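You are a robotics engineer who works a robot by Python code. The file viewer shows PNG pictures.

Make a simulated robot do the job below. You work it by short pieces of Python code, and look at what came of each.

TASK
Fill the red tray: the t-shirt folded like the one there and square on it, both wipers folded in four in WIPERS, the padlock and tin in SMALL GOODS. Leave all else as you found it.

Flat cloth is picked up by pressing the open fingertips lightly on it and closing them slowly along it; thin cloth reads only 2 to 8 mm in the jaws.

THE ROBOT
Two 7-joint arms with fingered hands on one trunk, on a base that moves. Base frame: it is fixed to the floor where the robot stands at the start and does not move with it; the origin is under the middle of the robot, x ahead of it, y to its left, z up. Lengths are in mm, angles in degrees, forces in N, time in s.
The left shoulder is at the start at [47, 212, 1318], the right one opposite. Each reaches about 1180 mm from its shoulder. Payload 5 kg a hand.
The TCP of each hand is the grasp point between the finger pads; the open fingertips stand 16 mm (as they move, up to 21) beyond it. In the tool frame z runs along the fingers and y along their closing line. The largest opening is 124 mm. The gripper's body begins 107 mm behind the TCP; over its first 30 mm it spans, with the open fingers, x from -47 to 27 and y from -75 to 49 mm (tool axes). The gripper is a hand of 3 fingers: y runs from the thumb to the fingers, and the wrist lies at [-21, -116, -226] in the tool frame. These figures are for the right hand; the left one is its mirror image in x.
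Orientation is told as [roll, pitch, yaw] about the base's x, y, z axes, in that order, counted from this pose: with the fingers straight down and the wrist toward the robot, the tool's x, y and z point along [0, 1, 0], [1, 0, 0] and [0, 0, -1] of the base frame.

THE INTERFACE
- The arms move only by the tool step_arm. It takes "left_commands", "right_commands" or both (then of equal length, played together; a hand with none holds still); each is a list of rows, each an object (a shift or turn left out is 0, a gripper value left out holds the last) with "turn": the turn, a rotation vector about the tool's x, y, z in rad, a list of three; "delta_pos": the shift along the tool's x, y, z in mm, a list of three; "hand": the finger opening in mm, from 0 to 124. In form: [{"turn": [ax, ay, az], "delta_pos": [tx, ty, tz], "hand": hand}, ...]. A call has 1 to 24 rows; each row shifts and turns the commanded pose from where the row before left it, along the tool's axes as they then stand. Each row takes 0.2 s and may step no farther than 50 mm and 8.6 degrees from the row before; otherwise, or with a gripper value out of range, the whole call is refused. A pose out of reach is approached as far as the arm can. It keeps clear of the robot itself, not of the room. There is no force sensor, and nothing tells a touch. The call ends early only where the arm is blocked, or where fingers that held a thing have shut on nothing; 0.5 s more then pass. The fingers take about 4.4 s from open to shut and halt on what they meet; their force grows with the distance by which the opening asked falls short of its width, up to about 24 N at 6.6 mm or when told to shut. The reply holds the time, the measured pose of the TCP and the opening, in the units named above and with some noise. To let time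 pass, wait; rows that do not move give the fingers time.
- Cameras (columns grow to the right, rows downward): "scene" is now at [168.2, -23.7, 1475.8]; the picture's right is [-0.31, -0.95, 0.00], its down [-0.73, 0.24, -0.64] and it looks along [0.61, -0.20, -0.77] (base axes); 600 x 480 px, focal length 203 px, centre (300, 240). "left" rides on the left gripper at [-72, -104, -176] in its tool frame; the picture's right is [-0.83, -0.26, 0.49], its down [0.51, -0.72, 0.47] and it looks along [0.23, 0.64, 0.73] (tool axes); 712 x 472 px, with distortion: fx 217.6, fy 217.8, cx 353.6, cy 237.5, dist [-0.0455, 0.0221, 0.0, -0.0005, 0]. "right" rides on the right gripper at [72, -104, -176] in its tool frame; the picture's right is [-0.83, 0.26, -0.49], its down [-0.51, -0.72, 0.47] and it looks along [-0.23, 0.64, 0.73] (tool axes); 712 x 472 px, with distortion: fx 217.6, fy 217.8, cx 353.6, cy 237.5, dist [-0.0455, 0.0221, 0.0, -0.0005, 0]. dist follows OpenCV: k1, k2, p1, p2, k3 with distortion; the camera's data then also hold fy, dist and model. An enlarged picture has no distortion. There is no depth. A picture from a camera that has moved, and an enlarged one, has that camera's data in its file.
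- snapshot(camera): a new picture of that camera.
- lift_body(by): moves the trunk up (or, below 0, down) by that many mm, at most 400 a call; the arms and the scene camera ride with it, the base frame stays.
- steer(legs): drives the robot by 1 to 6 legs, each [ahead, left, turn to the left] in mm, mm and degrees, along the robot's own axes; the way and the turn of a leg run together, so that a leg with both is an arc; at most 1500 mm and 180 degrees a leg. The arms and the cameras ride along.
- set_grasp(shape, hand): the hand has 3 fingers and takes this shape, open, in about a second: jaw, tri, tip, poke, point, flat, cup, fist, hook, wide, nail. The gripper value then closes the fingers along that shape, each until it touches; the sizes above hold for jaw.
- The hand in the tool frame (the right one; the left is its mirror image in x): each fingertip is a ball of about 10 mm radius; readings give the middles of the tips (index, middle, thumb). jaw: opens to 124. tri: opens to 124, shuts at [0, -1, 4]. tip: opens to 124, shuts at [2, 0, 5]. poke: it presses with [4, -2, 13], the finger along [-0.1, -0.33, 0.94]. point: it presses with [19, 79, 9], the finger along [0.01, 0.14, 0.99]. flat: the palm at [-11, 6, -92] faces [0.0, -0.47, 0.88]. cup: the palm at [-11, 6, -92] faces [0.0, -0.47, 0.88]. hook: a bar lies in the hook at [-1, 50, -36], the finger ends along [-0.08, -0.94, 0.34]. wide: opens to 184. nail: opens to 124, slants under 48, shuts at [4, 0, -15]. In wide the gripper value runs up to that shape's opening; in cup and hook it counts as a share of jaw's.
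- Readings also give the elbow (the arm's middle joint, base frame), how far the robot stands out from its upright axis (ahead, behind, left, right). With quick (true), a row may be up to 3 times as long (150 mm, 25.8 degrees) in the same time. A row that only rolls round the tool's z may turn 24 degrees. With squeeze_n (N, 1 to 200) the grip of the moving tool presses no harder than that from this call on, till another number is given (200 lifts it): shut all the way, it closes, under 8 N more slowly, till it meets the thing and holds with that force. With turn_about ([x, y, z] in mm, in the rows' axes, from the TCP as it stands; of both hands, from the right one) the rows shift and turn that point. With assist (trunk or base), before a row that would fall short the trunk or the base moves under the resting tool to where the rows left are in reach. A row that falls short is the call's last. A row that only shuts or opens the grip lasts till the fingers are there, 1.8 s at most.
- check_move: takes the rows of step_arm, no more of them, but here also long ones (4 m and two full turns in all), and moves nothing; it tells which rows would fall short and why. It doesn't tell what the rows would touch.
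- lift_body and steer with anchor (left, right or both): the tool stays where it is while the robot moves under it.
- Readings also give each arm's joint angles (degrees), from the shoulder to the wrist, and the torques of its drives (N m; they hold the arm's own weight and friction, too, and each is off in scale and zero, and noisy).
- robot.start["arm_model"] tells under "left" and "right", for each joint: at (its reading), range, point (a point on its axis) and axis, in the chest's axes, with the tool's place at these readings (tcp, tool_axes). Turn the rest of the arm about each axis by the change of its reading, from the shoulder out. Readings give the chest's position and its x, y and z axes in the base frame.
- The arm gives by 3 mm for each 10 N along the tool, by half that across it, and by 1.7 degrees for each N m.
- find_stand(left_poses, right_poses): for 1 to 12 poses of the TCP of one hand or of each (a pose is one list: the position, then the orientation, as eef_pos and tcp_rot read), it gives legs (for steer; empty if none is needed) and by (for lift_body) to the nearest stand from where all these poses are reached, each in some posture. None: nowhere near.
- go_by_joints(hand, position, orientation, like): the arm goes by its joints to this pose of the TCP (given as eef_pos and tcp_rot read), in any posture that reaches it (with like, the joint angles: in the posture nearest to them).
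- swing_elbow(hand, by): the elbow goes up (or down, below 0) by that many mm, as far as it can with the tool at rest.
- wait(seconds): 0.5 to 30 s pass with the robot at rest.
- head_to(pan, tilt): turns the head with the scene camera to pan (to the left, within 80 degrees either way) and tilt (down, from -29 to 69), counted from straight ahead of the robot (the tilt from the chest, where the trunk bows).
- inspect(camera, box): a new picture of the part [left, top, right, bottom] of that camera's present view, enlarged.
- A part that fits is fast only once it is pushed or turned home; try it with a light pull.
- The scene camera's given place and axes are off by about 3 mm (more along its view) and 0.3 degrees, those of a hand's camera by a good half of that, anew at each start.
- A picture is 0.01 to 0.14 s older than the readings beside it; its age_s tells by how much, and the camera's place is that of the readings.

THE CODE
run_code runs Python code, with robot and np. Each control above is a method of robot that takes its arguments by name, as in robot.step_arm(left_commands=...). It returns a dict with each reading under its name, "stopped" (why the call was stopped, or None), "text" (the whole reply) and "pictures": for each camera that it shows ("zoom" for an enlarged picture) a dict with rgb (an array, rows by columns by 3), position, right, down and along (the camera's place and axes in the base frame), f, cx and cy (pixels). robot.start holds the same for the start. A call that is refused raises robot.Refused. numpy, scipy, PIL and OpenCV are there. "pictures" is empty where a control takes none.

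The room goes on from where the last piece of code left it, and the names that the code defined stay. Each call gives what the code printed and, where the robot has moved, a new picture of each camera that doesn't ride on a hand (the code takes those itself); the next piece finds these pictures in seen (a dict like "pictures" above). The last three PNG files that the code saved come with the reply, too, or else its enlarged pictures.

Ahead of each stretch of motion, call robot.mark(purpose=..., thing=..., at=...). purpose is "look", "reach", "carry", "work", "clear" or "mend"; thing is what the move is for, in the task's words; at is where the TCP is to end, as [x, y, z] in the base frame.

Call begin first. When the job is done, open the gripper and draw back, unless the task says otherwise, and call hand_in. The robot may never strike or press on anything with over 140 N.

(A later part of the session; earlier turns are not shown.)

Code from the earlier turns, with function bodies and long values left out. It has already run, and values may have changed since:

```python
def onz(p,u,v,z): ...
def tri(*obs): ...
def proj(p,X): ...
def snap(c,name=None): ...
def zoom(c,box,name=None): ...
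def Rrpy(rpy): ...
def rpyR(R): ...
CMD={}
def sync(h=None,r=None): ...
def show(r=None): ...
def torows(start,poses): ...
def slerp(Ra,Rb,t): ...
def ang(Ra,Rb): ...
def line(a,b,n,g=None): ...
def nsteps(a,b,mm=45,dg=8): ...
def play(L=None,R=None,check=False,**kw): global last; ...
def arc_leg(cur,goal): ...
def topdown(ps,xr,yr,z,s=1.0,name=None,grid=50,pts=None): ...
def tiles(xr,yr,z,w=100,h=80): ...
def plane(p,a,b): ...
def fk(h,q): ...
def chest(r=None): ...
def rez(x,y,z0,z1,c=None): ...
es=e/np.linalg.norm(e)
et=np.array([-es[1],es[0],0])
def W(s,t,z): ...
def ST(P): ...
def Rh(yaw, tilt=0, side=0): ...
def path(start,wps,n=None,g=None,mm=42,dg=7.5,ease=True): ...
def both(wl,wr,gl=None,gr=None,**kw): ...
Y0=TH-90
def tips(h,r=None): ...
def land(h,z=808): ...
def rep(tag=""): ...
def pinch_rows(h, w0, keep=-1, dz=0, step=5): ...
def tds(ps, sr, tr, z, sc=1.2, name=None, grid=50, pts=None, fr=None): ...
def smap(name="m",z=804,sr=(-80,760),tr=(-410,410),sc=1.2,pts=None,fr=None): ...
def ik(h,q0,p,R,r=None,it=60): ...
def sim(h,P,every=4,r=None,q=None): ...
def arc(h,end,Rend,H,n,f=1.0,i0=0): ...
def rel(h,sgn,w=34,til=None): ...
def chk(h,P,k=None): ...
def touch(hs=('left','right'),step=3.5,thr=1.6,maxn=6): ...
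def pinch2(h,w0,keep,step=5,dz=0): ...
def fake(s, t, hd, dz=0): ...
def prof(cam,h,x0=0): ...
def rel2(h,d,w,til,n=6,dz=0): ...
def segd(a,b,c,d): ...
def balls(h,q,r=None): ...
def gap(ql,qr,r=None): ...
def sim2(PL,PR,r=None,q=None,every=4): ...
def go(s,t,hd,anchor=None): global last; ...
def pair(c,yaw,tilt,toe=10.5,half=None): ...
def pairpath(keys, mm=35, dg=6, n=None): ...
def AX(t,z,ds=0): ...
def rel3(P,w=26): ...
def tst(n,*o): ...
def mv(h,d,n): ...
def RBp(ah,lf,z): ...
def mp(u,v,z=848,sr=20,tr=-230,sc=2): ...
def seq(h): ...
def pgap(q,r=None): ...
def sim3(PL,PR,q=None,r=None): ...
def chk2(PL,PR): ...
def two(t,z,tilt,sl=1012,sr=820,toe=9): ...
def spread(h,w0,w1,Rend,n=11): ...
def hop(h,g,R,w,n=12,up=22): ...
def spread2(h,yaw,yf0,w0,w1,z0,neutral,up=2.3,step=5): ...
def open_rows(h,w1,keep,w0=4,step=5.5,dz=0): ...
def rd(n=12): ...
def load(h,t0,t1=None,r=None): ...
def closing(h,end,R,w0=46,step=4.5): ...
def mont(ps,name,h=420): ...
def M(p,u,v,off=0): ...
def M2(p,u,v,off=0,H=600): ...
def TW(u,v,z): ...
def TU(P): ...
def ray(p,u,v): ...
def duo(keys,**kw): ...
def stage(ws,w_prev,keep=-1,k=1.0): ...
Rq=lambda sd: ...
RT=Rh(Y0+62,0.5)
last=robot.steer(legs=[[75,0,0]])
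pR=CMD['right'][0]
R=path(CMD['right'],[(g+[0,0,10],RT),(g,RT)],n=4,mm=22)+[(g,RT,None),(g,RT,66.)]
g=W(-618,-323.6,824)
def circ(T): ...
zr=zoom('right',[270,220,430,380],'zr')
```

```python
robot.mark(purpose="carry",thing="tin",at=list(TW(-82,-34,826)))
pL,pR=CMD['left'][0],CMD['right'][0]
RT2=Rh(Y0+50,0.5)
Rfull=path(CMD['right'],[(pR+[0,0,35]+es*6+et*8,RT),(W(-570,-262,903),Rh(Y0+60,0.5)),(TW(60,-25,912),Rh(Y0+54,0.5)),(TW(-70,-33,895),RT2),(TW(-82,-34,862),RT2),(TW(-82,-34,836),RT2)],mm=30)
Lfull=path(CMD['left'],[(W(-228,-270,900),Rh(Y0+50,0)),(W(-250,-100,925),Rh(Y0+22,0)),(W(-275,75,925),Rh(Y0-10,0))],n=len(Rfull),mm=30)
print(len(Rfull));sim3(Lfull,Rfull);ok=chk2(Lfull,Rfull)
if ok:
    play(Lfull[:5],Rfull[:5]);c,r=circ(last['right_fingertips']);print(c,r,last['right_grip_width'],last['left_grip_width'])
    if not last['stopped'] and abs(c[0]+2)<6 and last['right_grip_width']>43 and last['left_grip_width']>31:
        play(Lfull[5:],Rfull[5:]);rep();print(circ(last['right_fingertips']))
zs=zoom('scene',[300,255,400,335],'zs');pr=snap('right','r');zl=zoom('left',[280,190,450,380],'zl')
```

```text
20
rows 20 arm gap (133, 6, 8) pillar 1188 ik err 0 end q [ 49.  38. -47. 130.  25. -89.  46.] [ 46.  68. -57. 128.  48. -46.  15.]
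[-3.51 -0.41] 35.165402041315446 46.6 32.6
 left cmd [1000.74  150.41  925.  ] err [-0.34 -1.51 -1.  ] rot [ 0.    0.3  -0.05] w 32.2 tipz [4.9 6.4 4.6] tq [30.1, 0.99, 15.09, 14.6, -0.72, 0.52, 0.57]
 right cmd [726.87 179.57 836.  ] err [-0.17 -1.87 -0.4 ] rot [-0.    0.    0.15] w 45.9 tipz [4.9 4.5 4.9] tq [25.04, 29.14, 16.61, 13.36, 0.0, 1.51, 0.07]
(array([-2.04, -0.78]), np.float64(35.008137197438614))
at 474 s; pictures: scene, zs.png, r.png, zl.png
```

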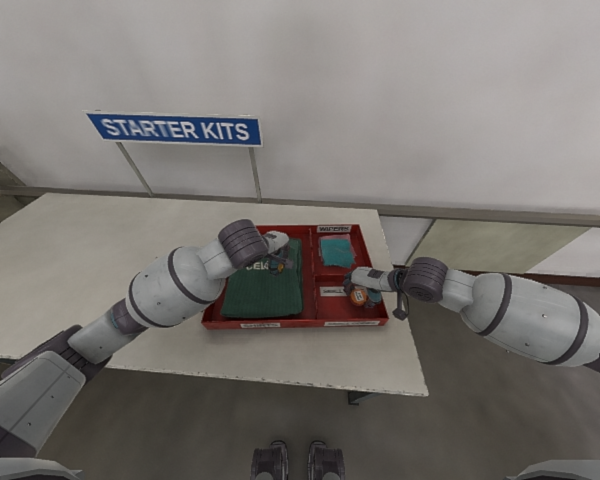

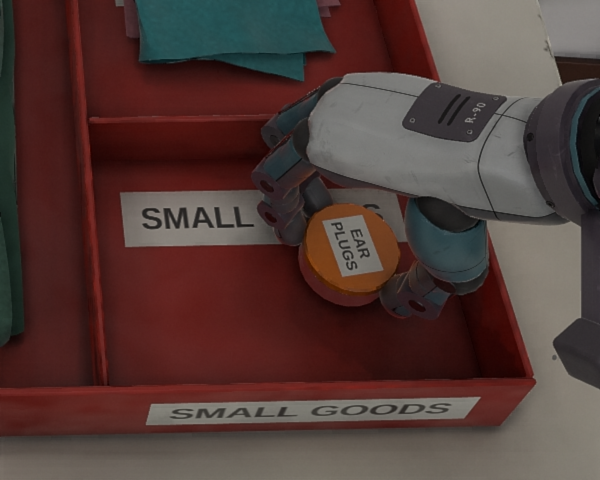

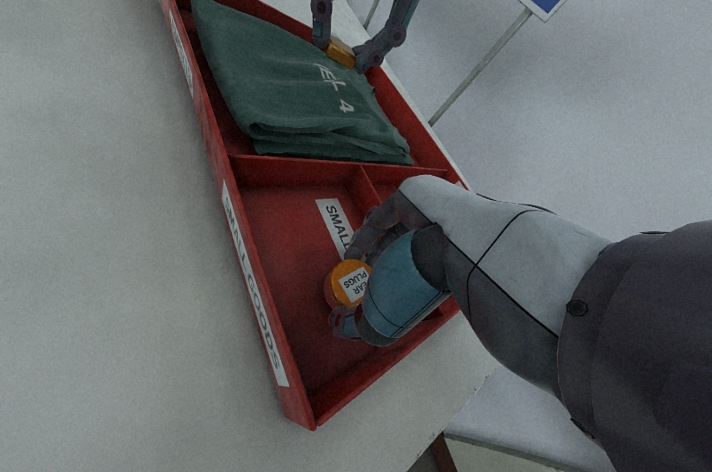

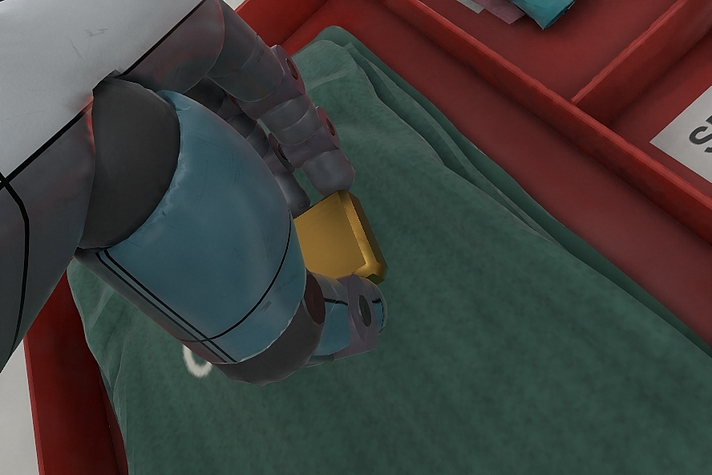

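```python
zk=zoom('right',[290,0,400,100]);zs=zoom('scene',[262,245,302,280]);mont([zk,zs],'m1',520)
print(last['left_fingertips'])
t0=last['right_joint torques']
play(None,line(CMD['right'],(TW(-82,-34,825),RT2),2));rep();load('right',t0)
zs=zoom('scene',[335,270,395,320],'zs')
```

```text
[[-7.7, 24.8, 4.9], [16.0, 24.0, 6.4], [-1.7, -30.4, 4.6]]
 left cmd [1000.74  150.41  925.  ] err [-0.34 -1.61 -0.8 ] rot [ 0.    0.3  -0.05] w 32.2 tipz [4.9 6.4 4.6] tq [30.28, 1.41, 15.4, 14.94, -0.65, 0.72, 0.55]
 right cmd [726.87 179.57 825.  ] err [-0.27 -2.17 -0.4 ] rot [0.1  0.   0.15] w 45.9 tipz [4.9 4.5 4.9] tq [24.01, 29.31, 16.55, 13.21, 0.14, 1.36, 0.08]
right Fup 0.3 Mx -0.01 My -0.09 Fy 0.6  y0 37 x0 -329 res [-0.63 -0.06  0.27 -0.02  0.03  0.   -0.03]
at 475 s; pictures: scene, m1.png, zs.png
```

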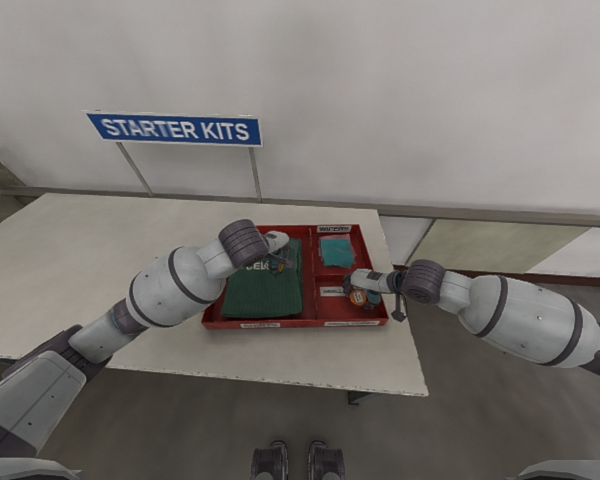

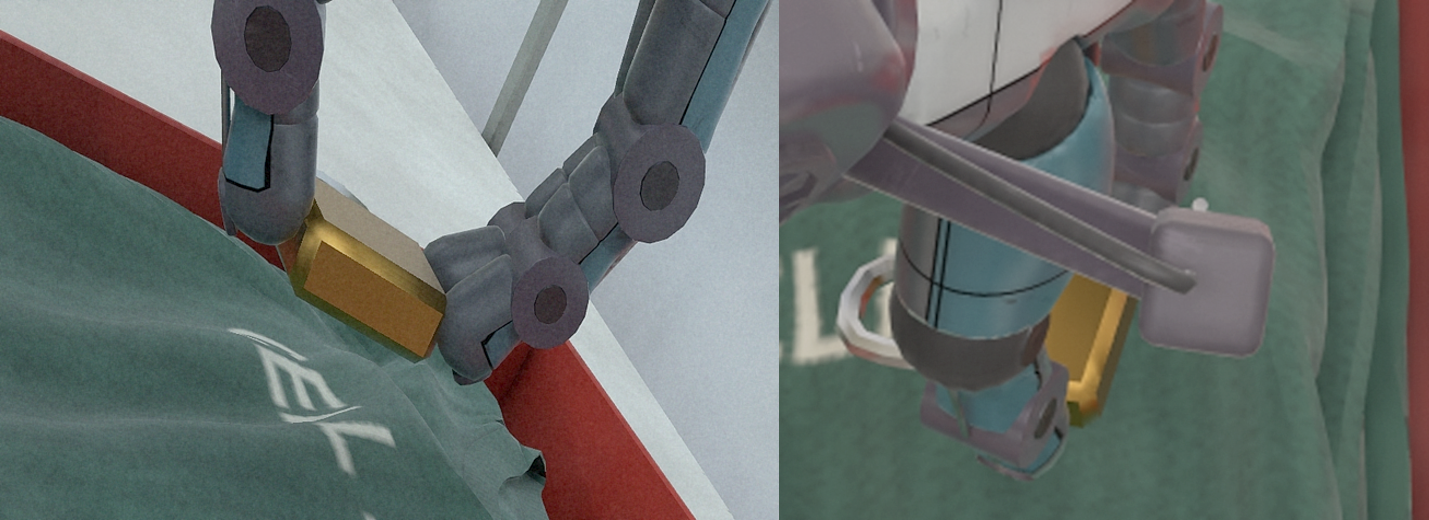

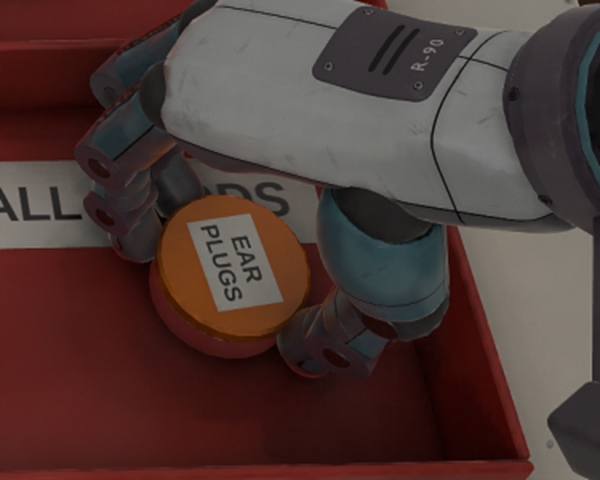

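```python
g=TW(-82,-34,822.5)
robot.mark(purpose="carry",thing="tin",at=list(g))
play(None,[(g,RT2,None),(g,RT2,None),(g,RT2,63.)]);print(last['right_grip_width'],np.array(last['right_eef_pos'])-g)
hd=last['robot x, y, heading'][2]
eR=RBp(540,-350,1010);RK2=Rh(Y0-10,0)
R=path(CMD['right'],[(g+[0,0,45],RT2),(TW(-82,-60,915),Rh(Y0+47,0.5)),(eR,Rh(hd+15,0))],n=13,mm=30)
Lp=path(CMD['left'],[(TW(-70,95,918),RK2),(TW(-82,44,885),RK2),(TW(-82,43,828),RK2)],mm=26)
L=[CMD['left']+(None,)]*3+Lp
print(len(L),len(R));sim3(L,R)
n=max(len(L),len(R));R=R+[R[-1]]*(n-len(R));L=L+[L[-1]]*(n-len(L))
robot.mark(purpose="carry",thing="padlock",at=list(TW(-82,43,818)))
if chk2(L,R): play(L,R);rep()
zs=zoom('scene',[300,255,400,335],'zs');pl=snap('left','l');pr=snap('right','r')
```

```text
62.2 [-0.07 -2.07 -0.8 ]
15 13
rows 15 arm gap (131, 6, 6) pillar 1187 ik err 0 end q [ 47.  19. -66. 121.   3. -93.  56.] [ 53.  87. -45. 132.  59. -53.  38.]
 left cmd [802.75 192.61 828.  ] err [ 0.15 -1.11 -0.8 ] rot [ 0.    0.3  -0.05] w 34.0 tipz [4.9 5.1 2.8] tq [27.49, -6.92, 13.07, 19.47, -0.84, 0.59, 0.58]
 right cmd [ 578.78  112.67 1010.  ] err [ 0.52 -1.67 -0.5 ] rot [0.  0.  0.1] w 62.5 tipz [4.8 5.4 3.9] tq [20.76, 33.82, 18.92, 4.17, -0.41, 1.34, 0.04]
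at 480 s; pictures: scene, zs.png, l.png, r.png
```

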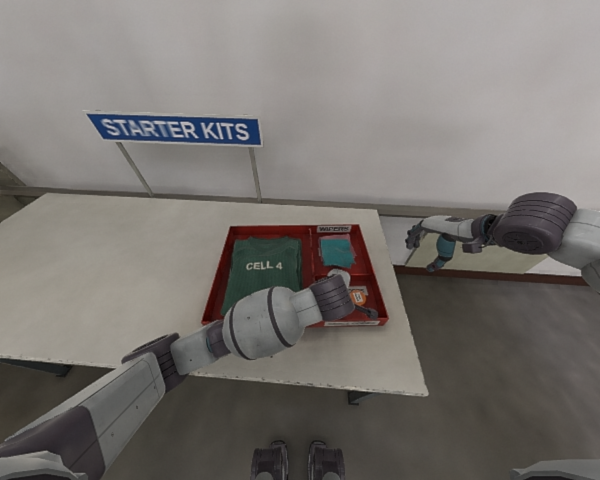

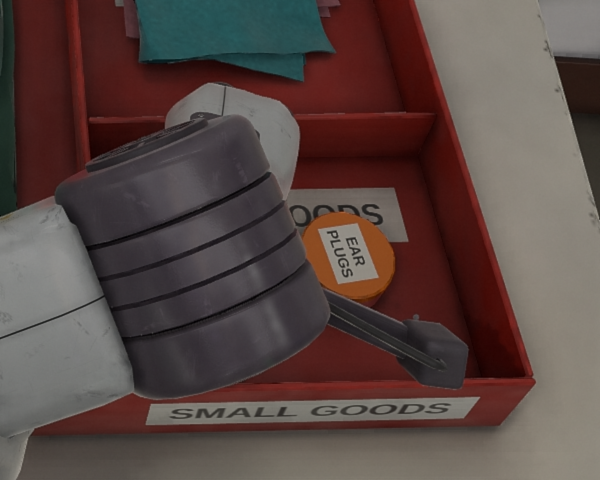

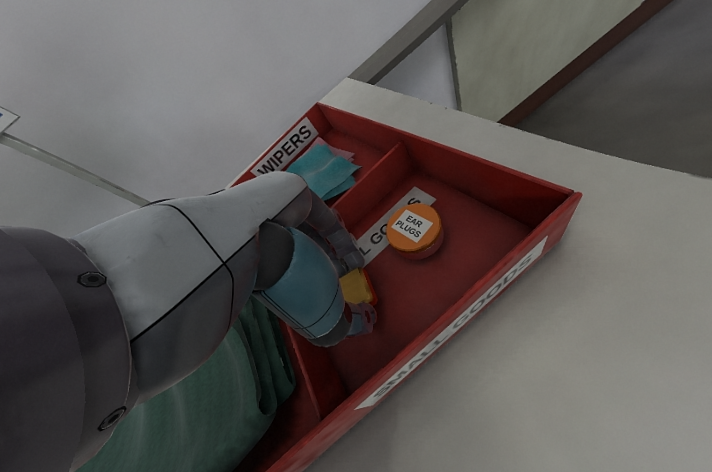

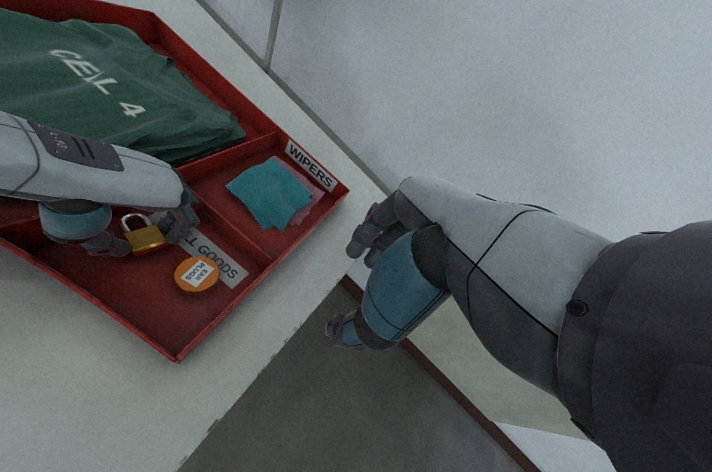

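```python
t0=last['left_joint torques'];g=TW(-82,42,817.5)
play(line(CMD['left'],(g,RK2),2),None);rep();load('left',t0)
zk=zoom('right',[80,180,240,310],'zk')
```

```text
left cmd [801.77 192.44 817.5 ] err [ 0.13 -0.84  1.7 ] rot [ 0.    0.1  -0.05] w 34.4 tipz [4.9 4.8 3.1] tq [25.14, -6.86, 10.58, 16.61, -0.3, 0.01, 0.57]
 right cmd [ 578.78  112.67 1010.  ] err [ 0.82 -1.17 -0.4 ] rot [0.  0.  0.1] w 62.5 tipz [4.8 5.4 3.9] tq [20.69, 33.85, 18.66, 3.93, -0.39, 1.38, 0.04]
left Fup 6.2 Mx -0.09 My 0.01 Fy -0.2  y0 15 x0 2 res [ 0.44 -1.79 -0.71 -0.14 -0.05 -0.07  0.06]
at 481 s; pictures: scene, zk.png
```

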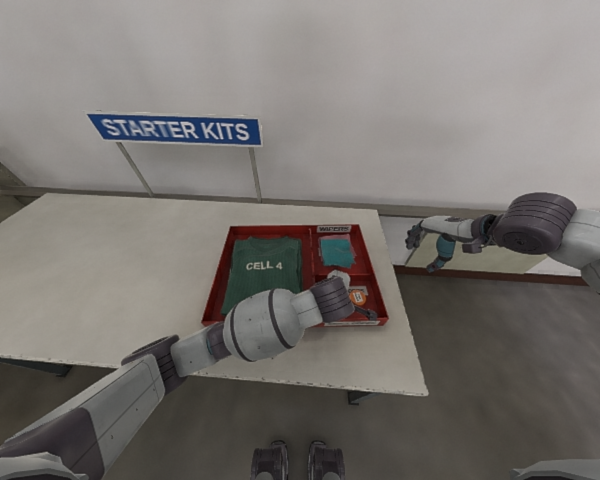

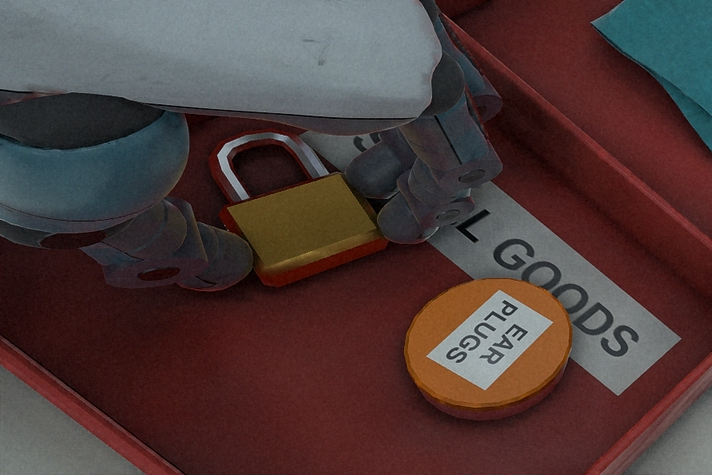

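```python
g=TW(-82,42,820);eL=RBp(540,400,1010)
robot.mark(purpose="clear",thing="padlock",at=list(eL))
play([(g,RK2,None),(g,RK2,50.)],None);print(last['left_grip_width'])
L=path(CMD['left'],[(g+[0,0,50],RK2),(TW(-80,75,925),RK2),(W(-250,120,985),Rh(hd-15,0)),(eL,Rh(hd-15,0))],mm=34)
L=[(p,R_,62. if i>4 else None) for i,(p,R_,_) in enumerate(L)]
chk('left',L);play(L,None);rep()
zs=zoom('scene',[190,205,400,345],'zs')
T=smap("m1",830,(-680,20),(-260,300),1.5)
T=smap("m2",815,(-640,-360),(-230,240),2.0)
```

```text
50.0
every row is in reach
 left cmd [1321.3   218.45 1010.  ] err [ 0.2  -1.85 -0.2 ] rot [-0.1  0.  -0.1] w 59.9 tipz [5.7 4.9 2.9] tq [19.43, 17.14, 18.81, 3.39, -0.16, 0.61, 0.64]
 right cmd [ 578.78  112.67 1010.  ] err [ 0.92 -1.57 -0.5 ] rot [0.  0.  0.1] w 62.5 tipz [4.8 5.4 3.9] tq [22.06, 35.28, 19.13, 4.69, -0.36, 1.15, 0.1]
at 487 s; pictures: scene, zs.png, m1.png, m2.png
```

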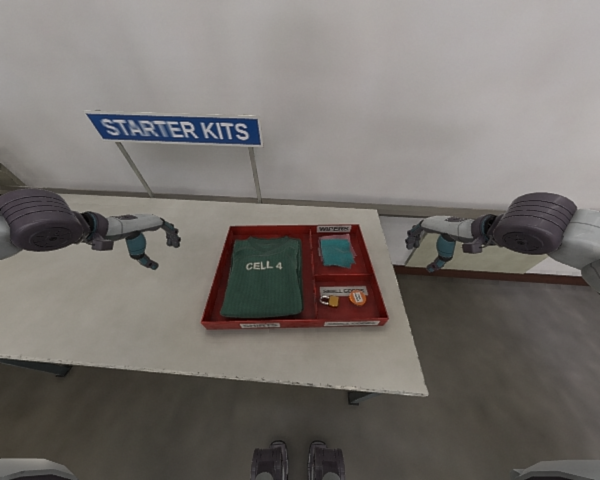

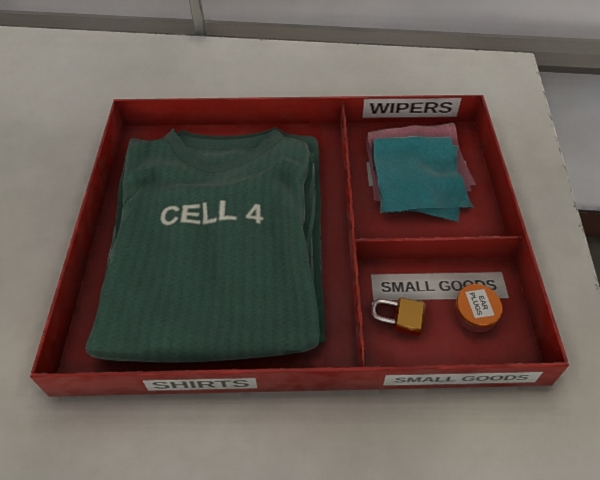

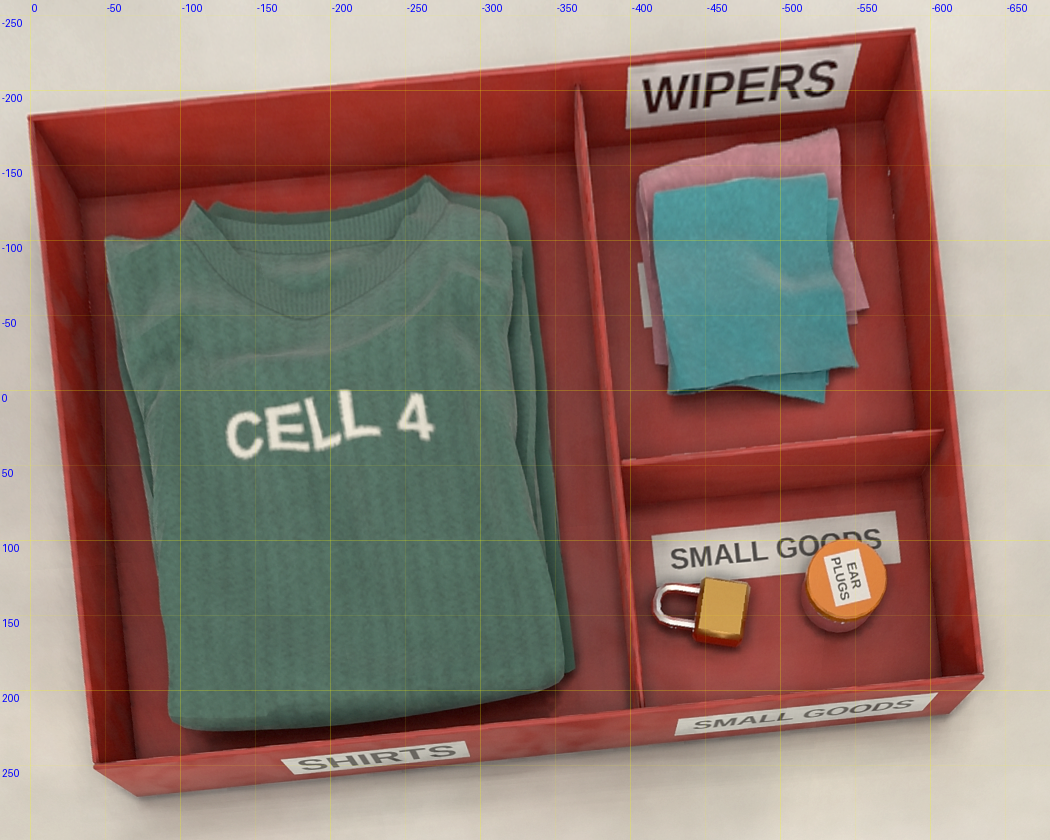

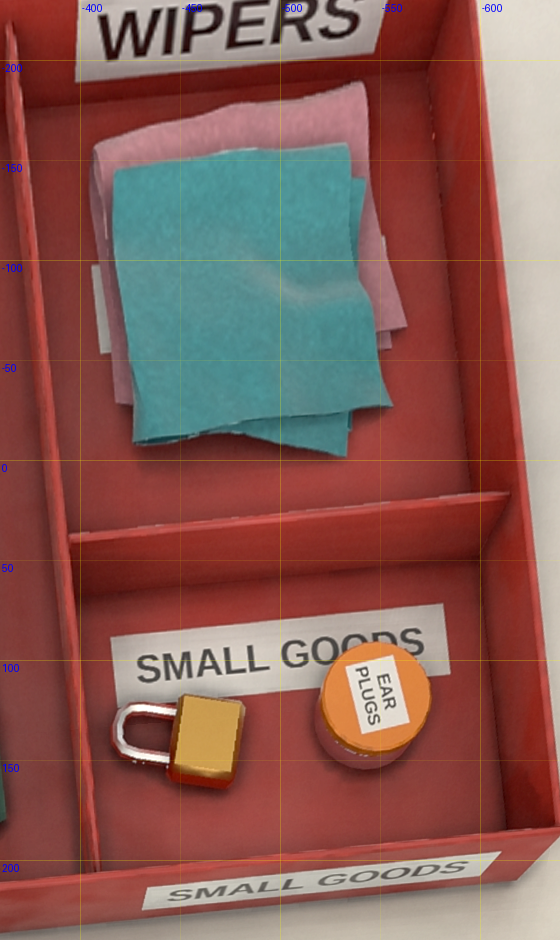

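Request:
hand_in()

```text
Handed in.
```

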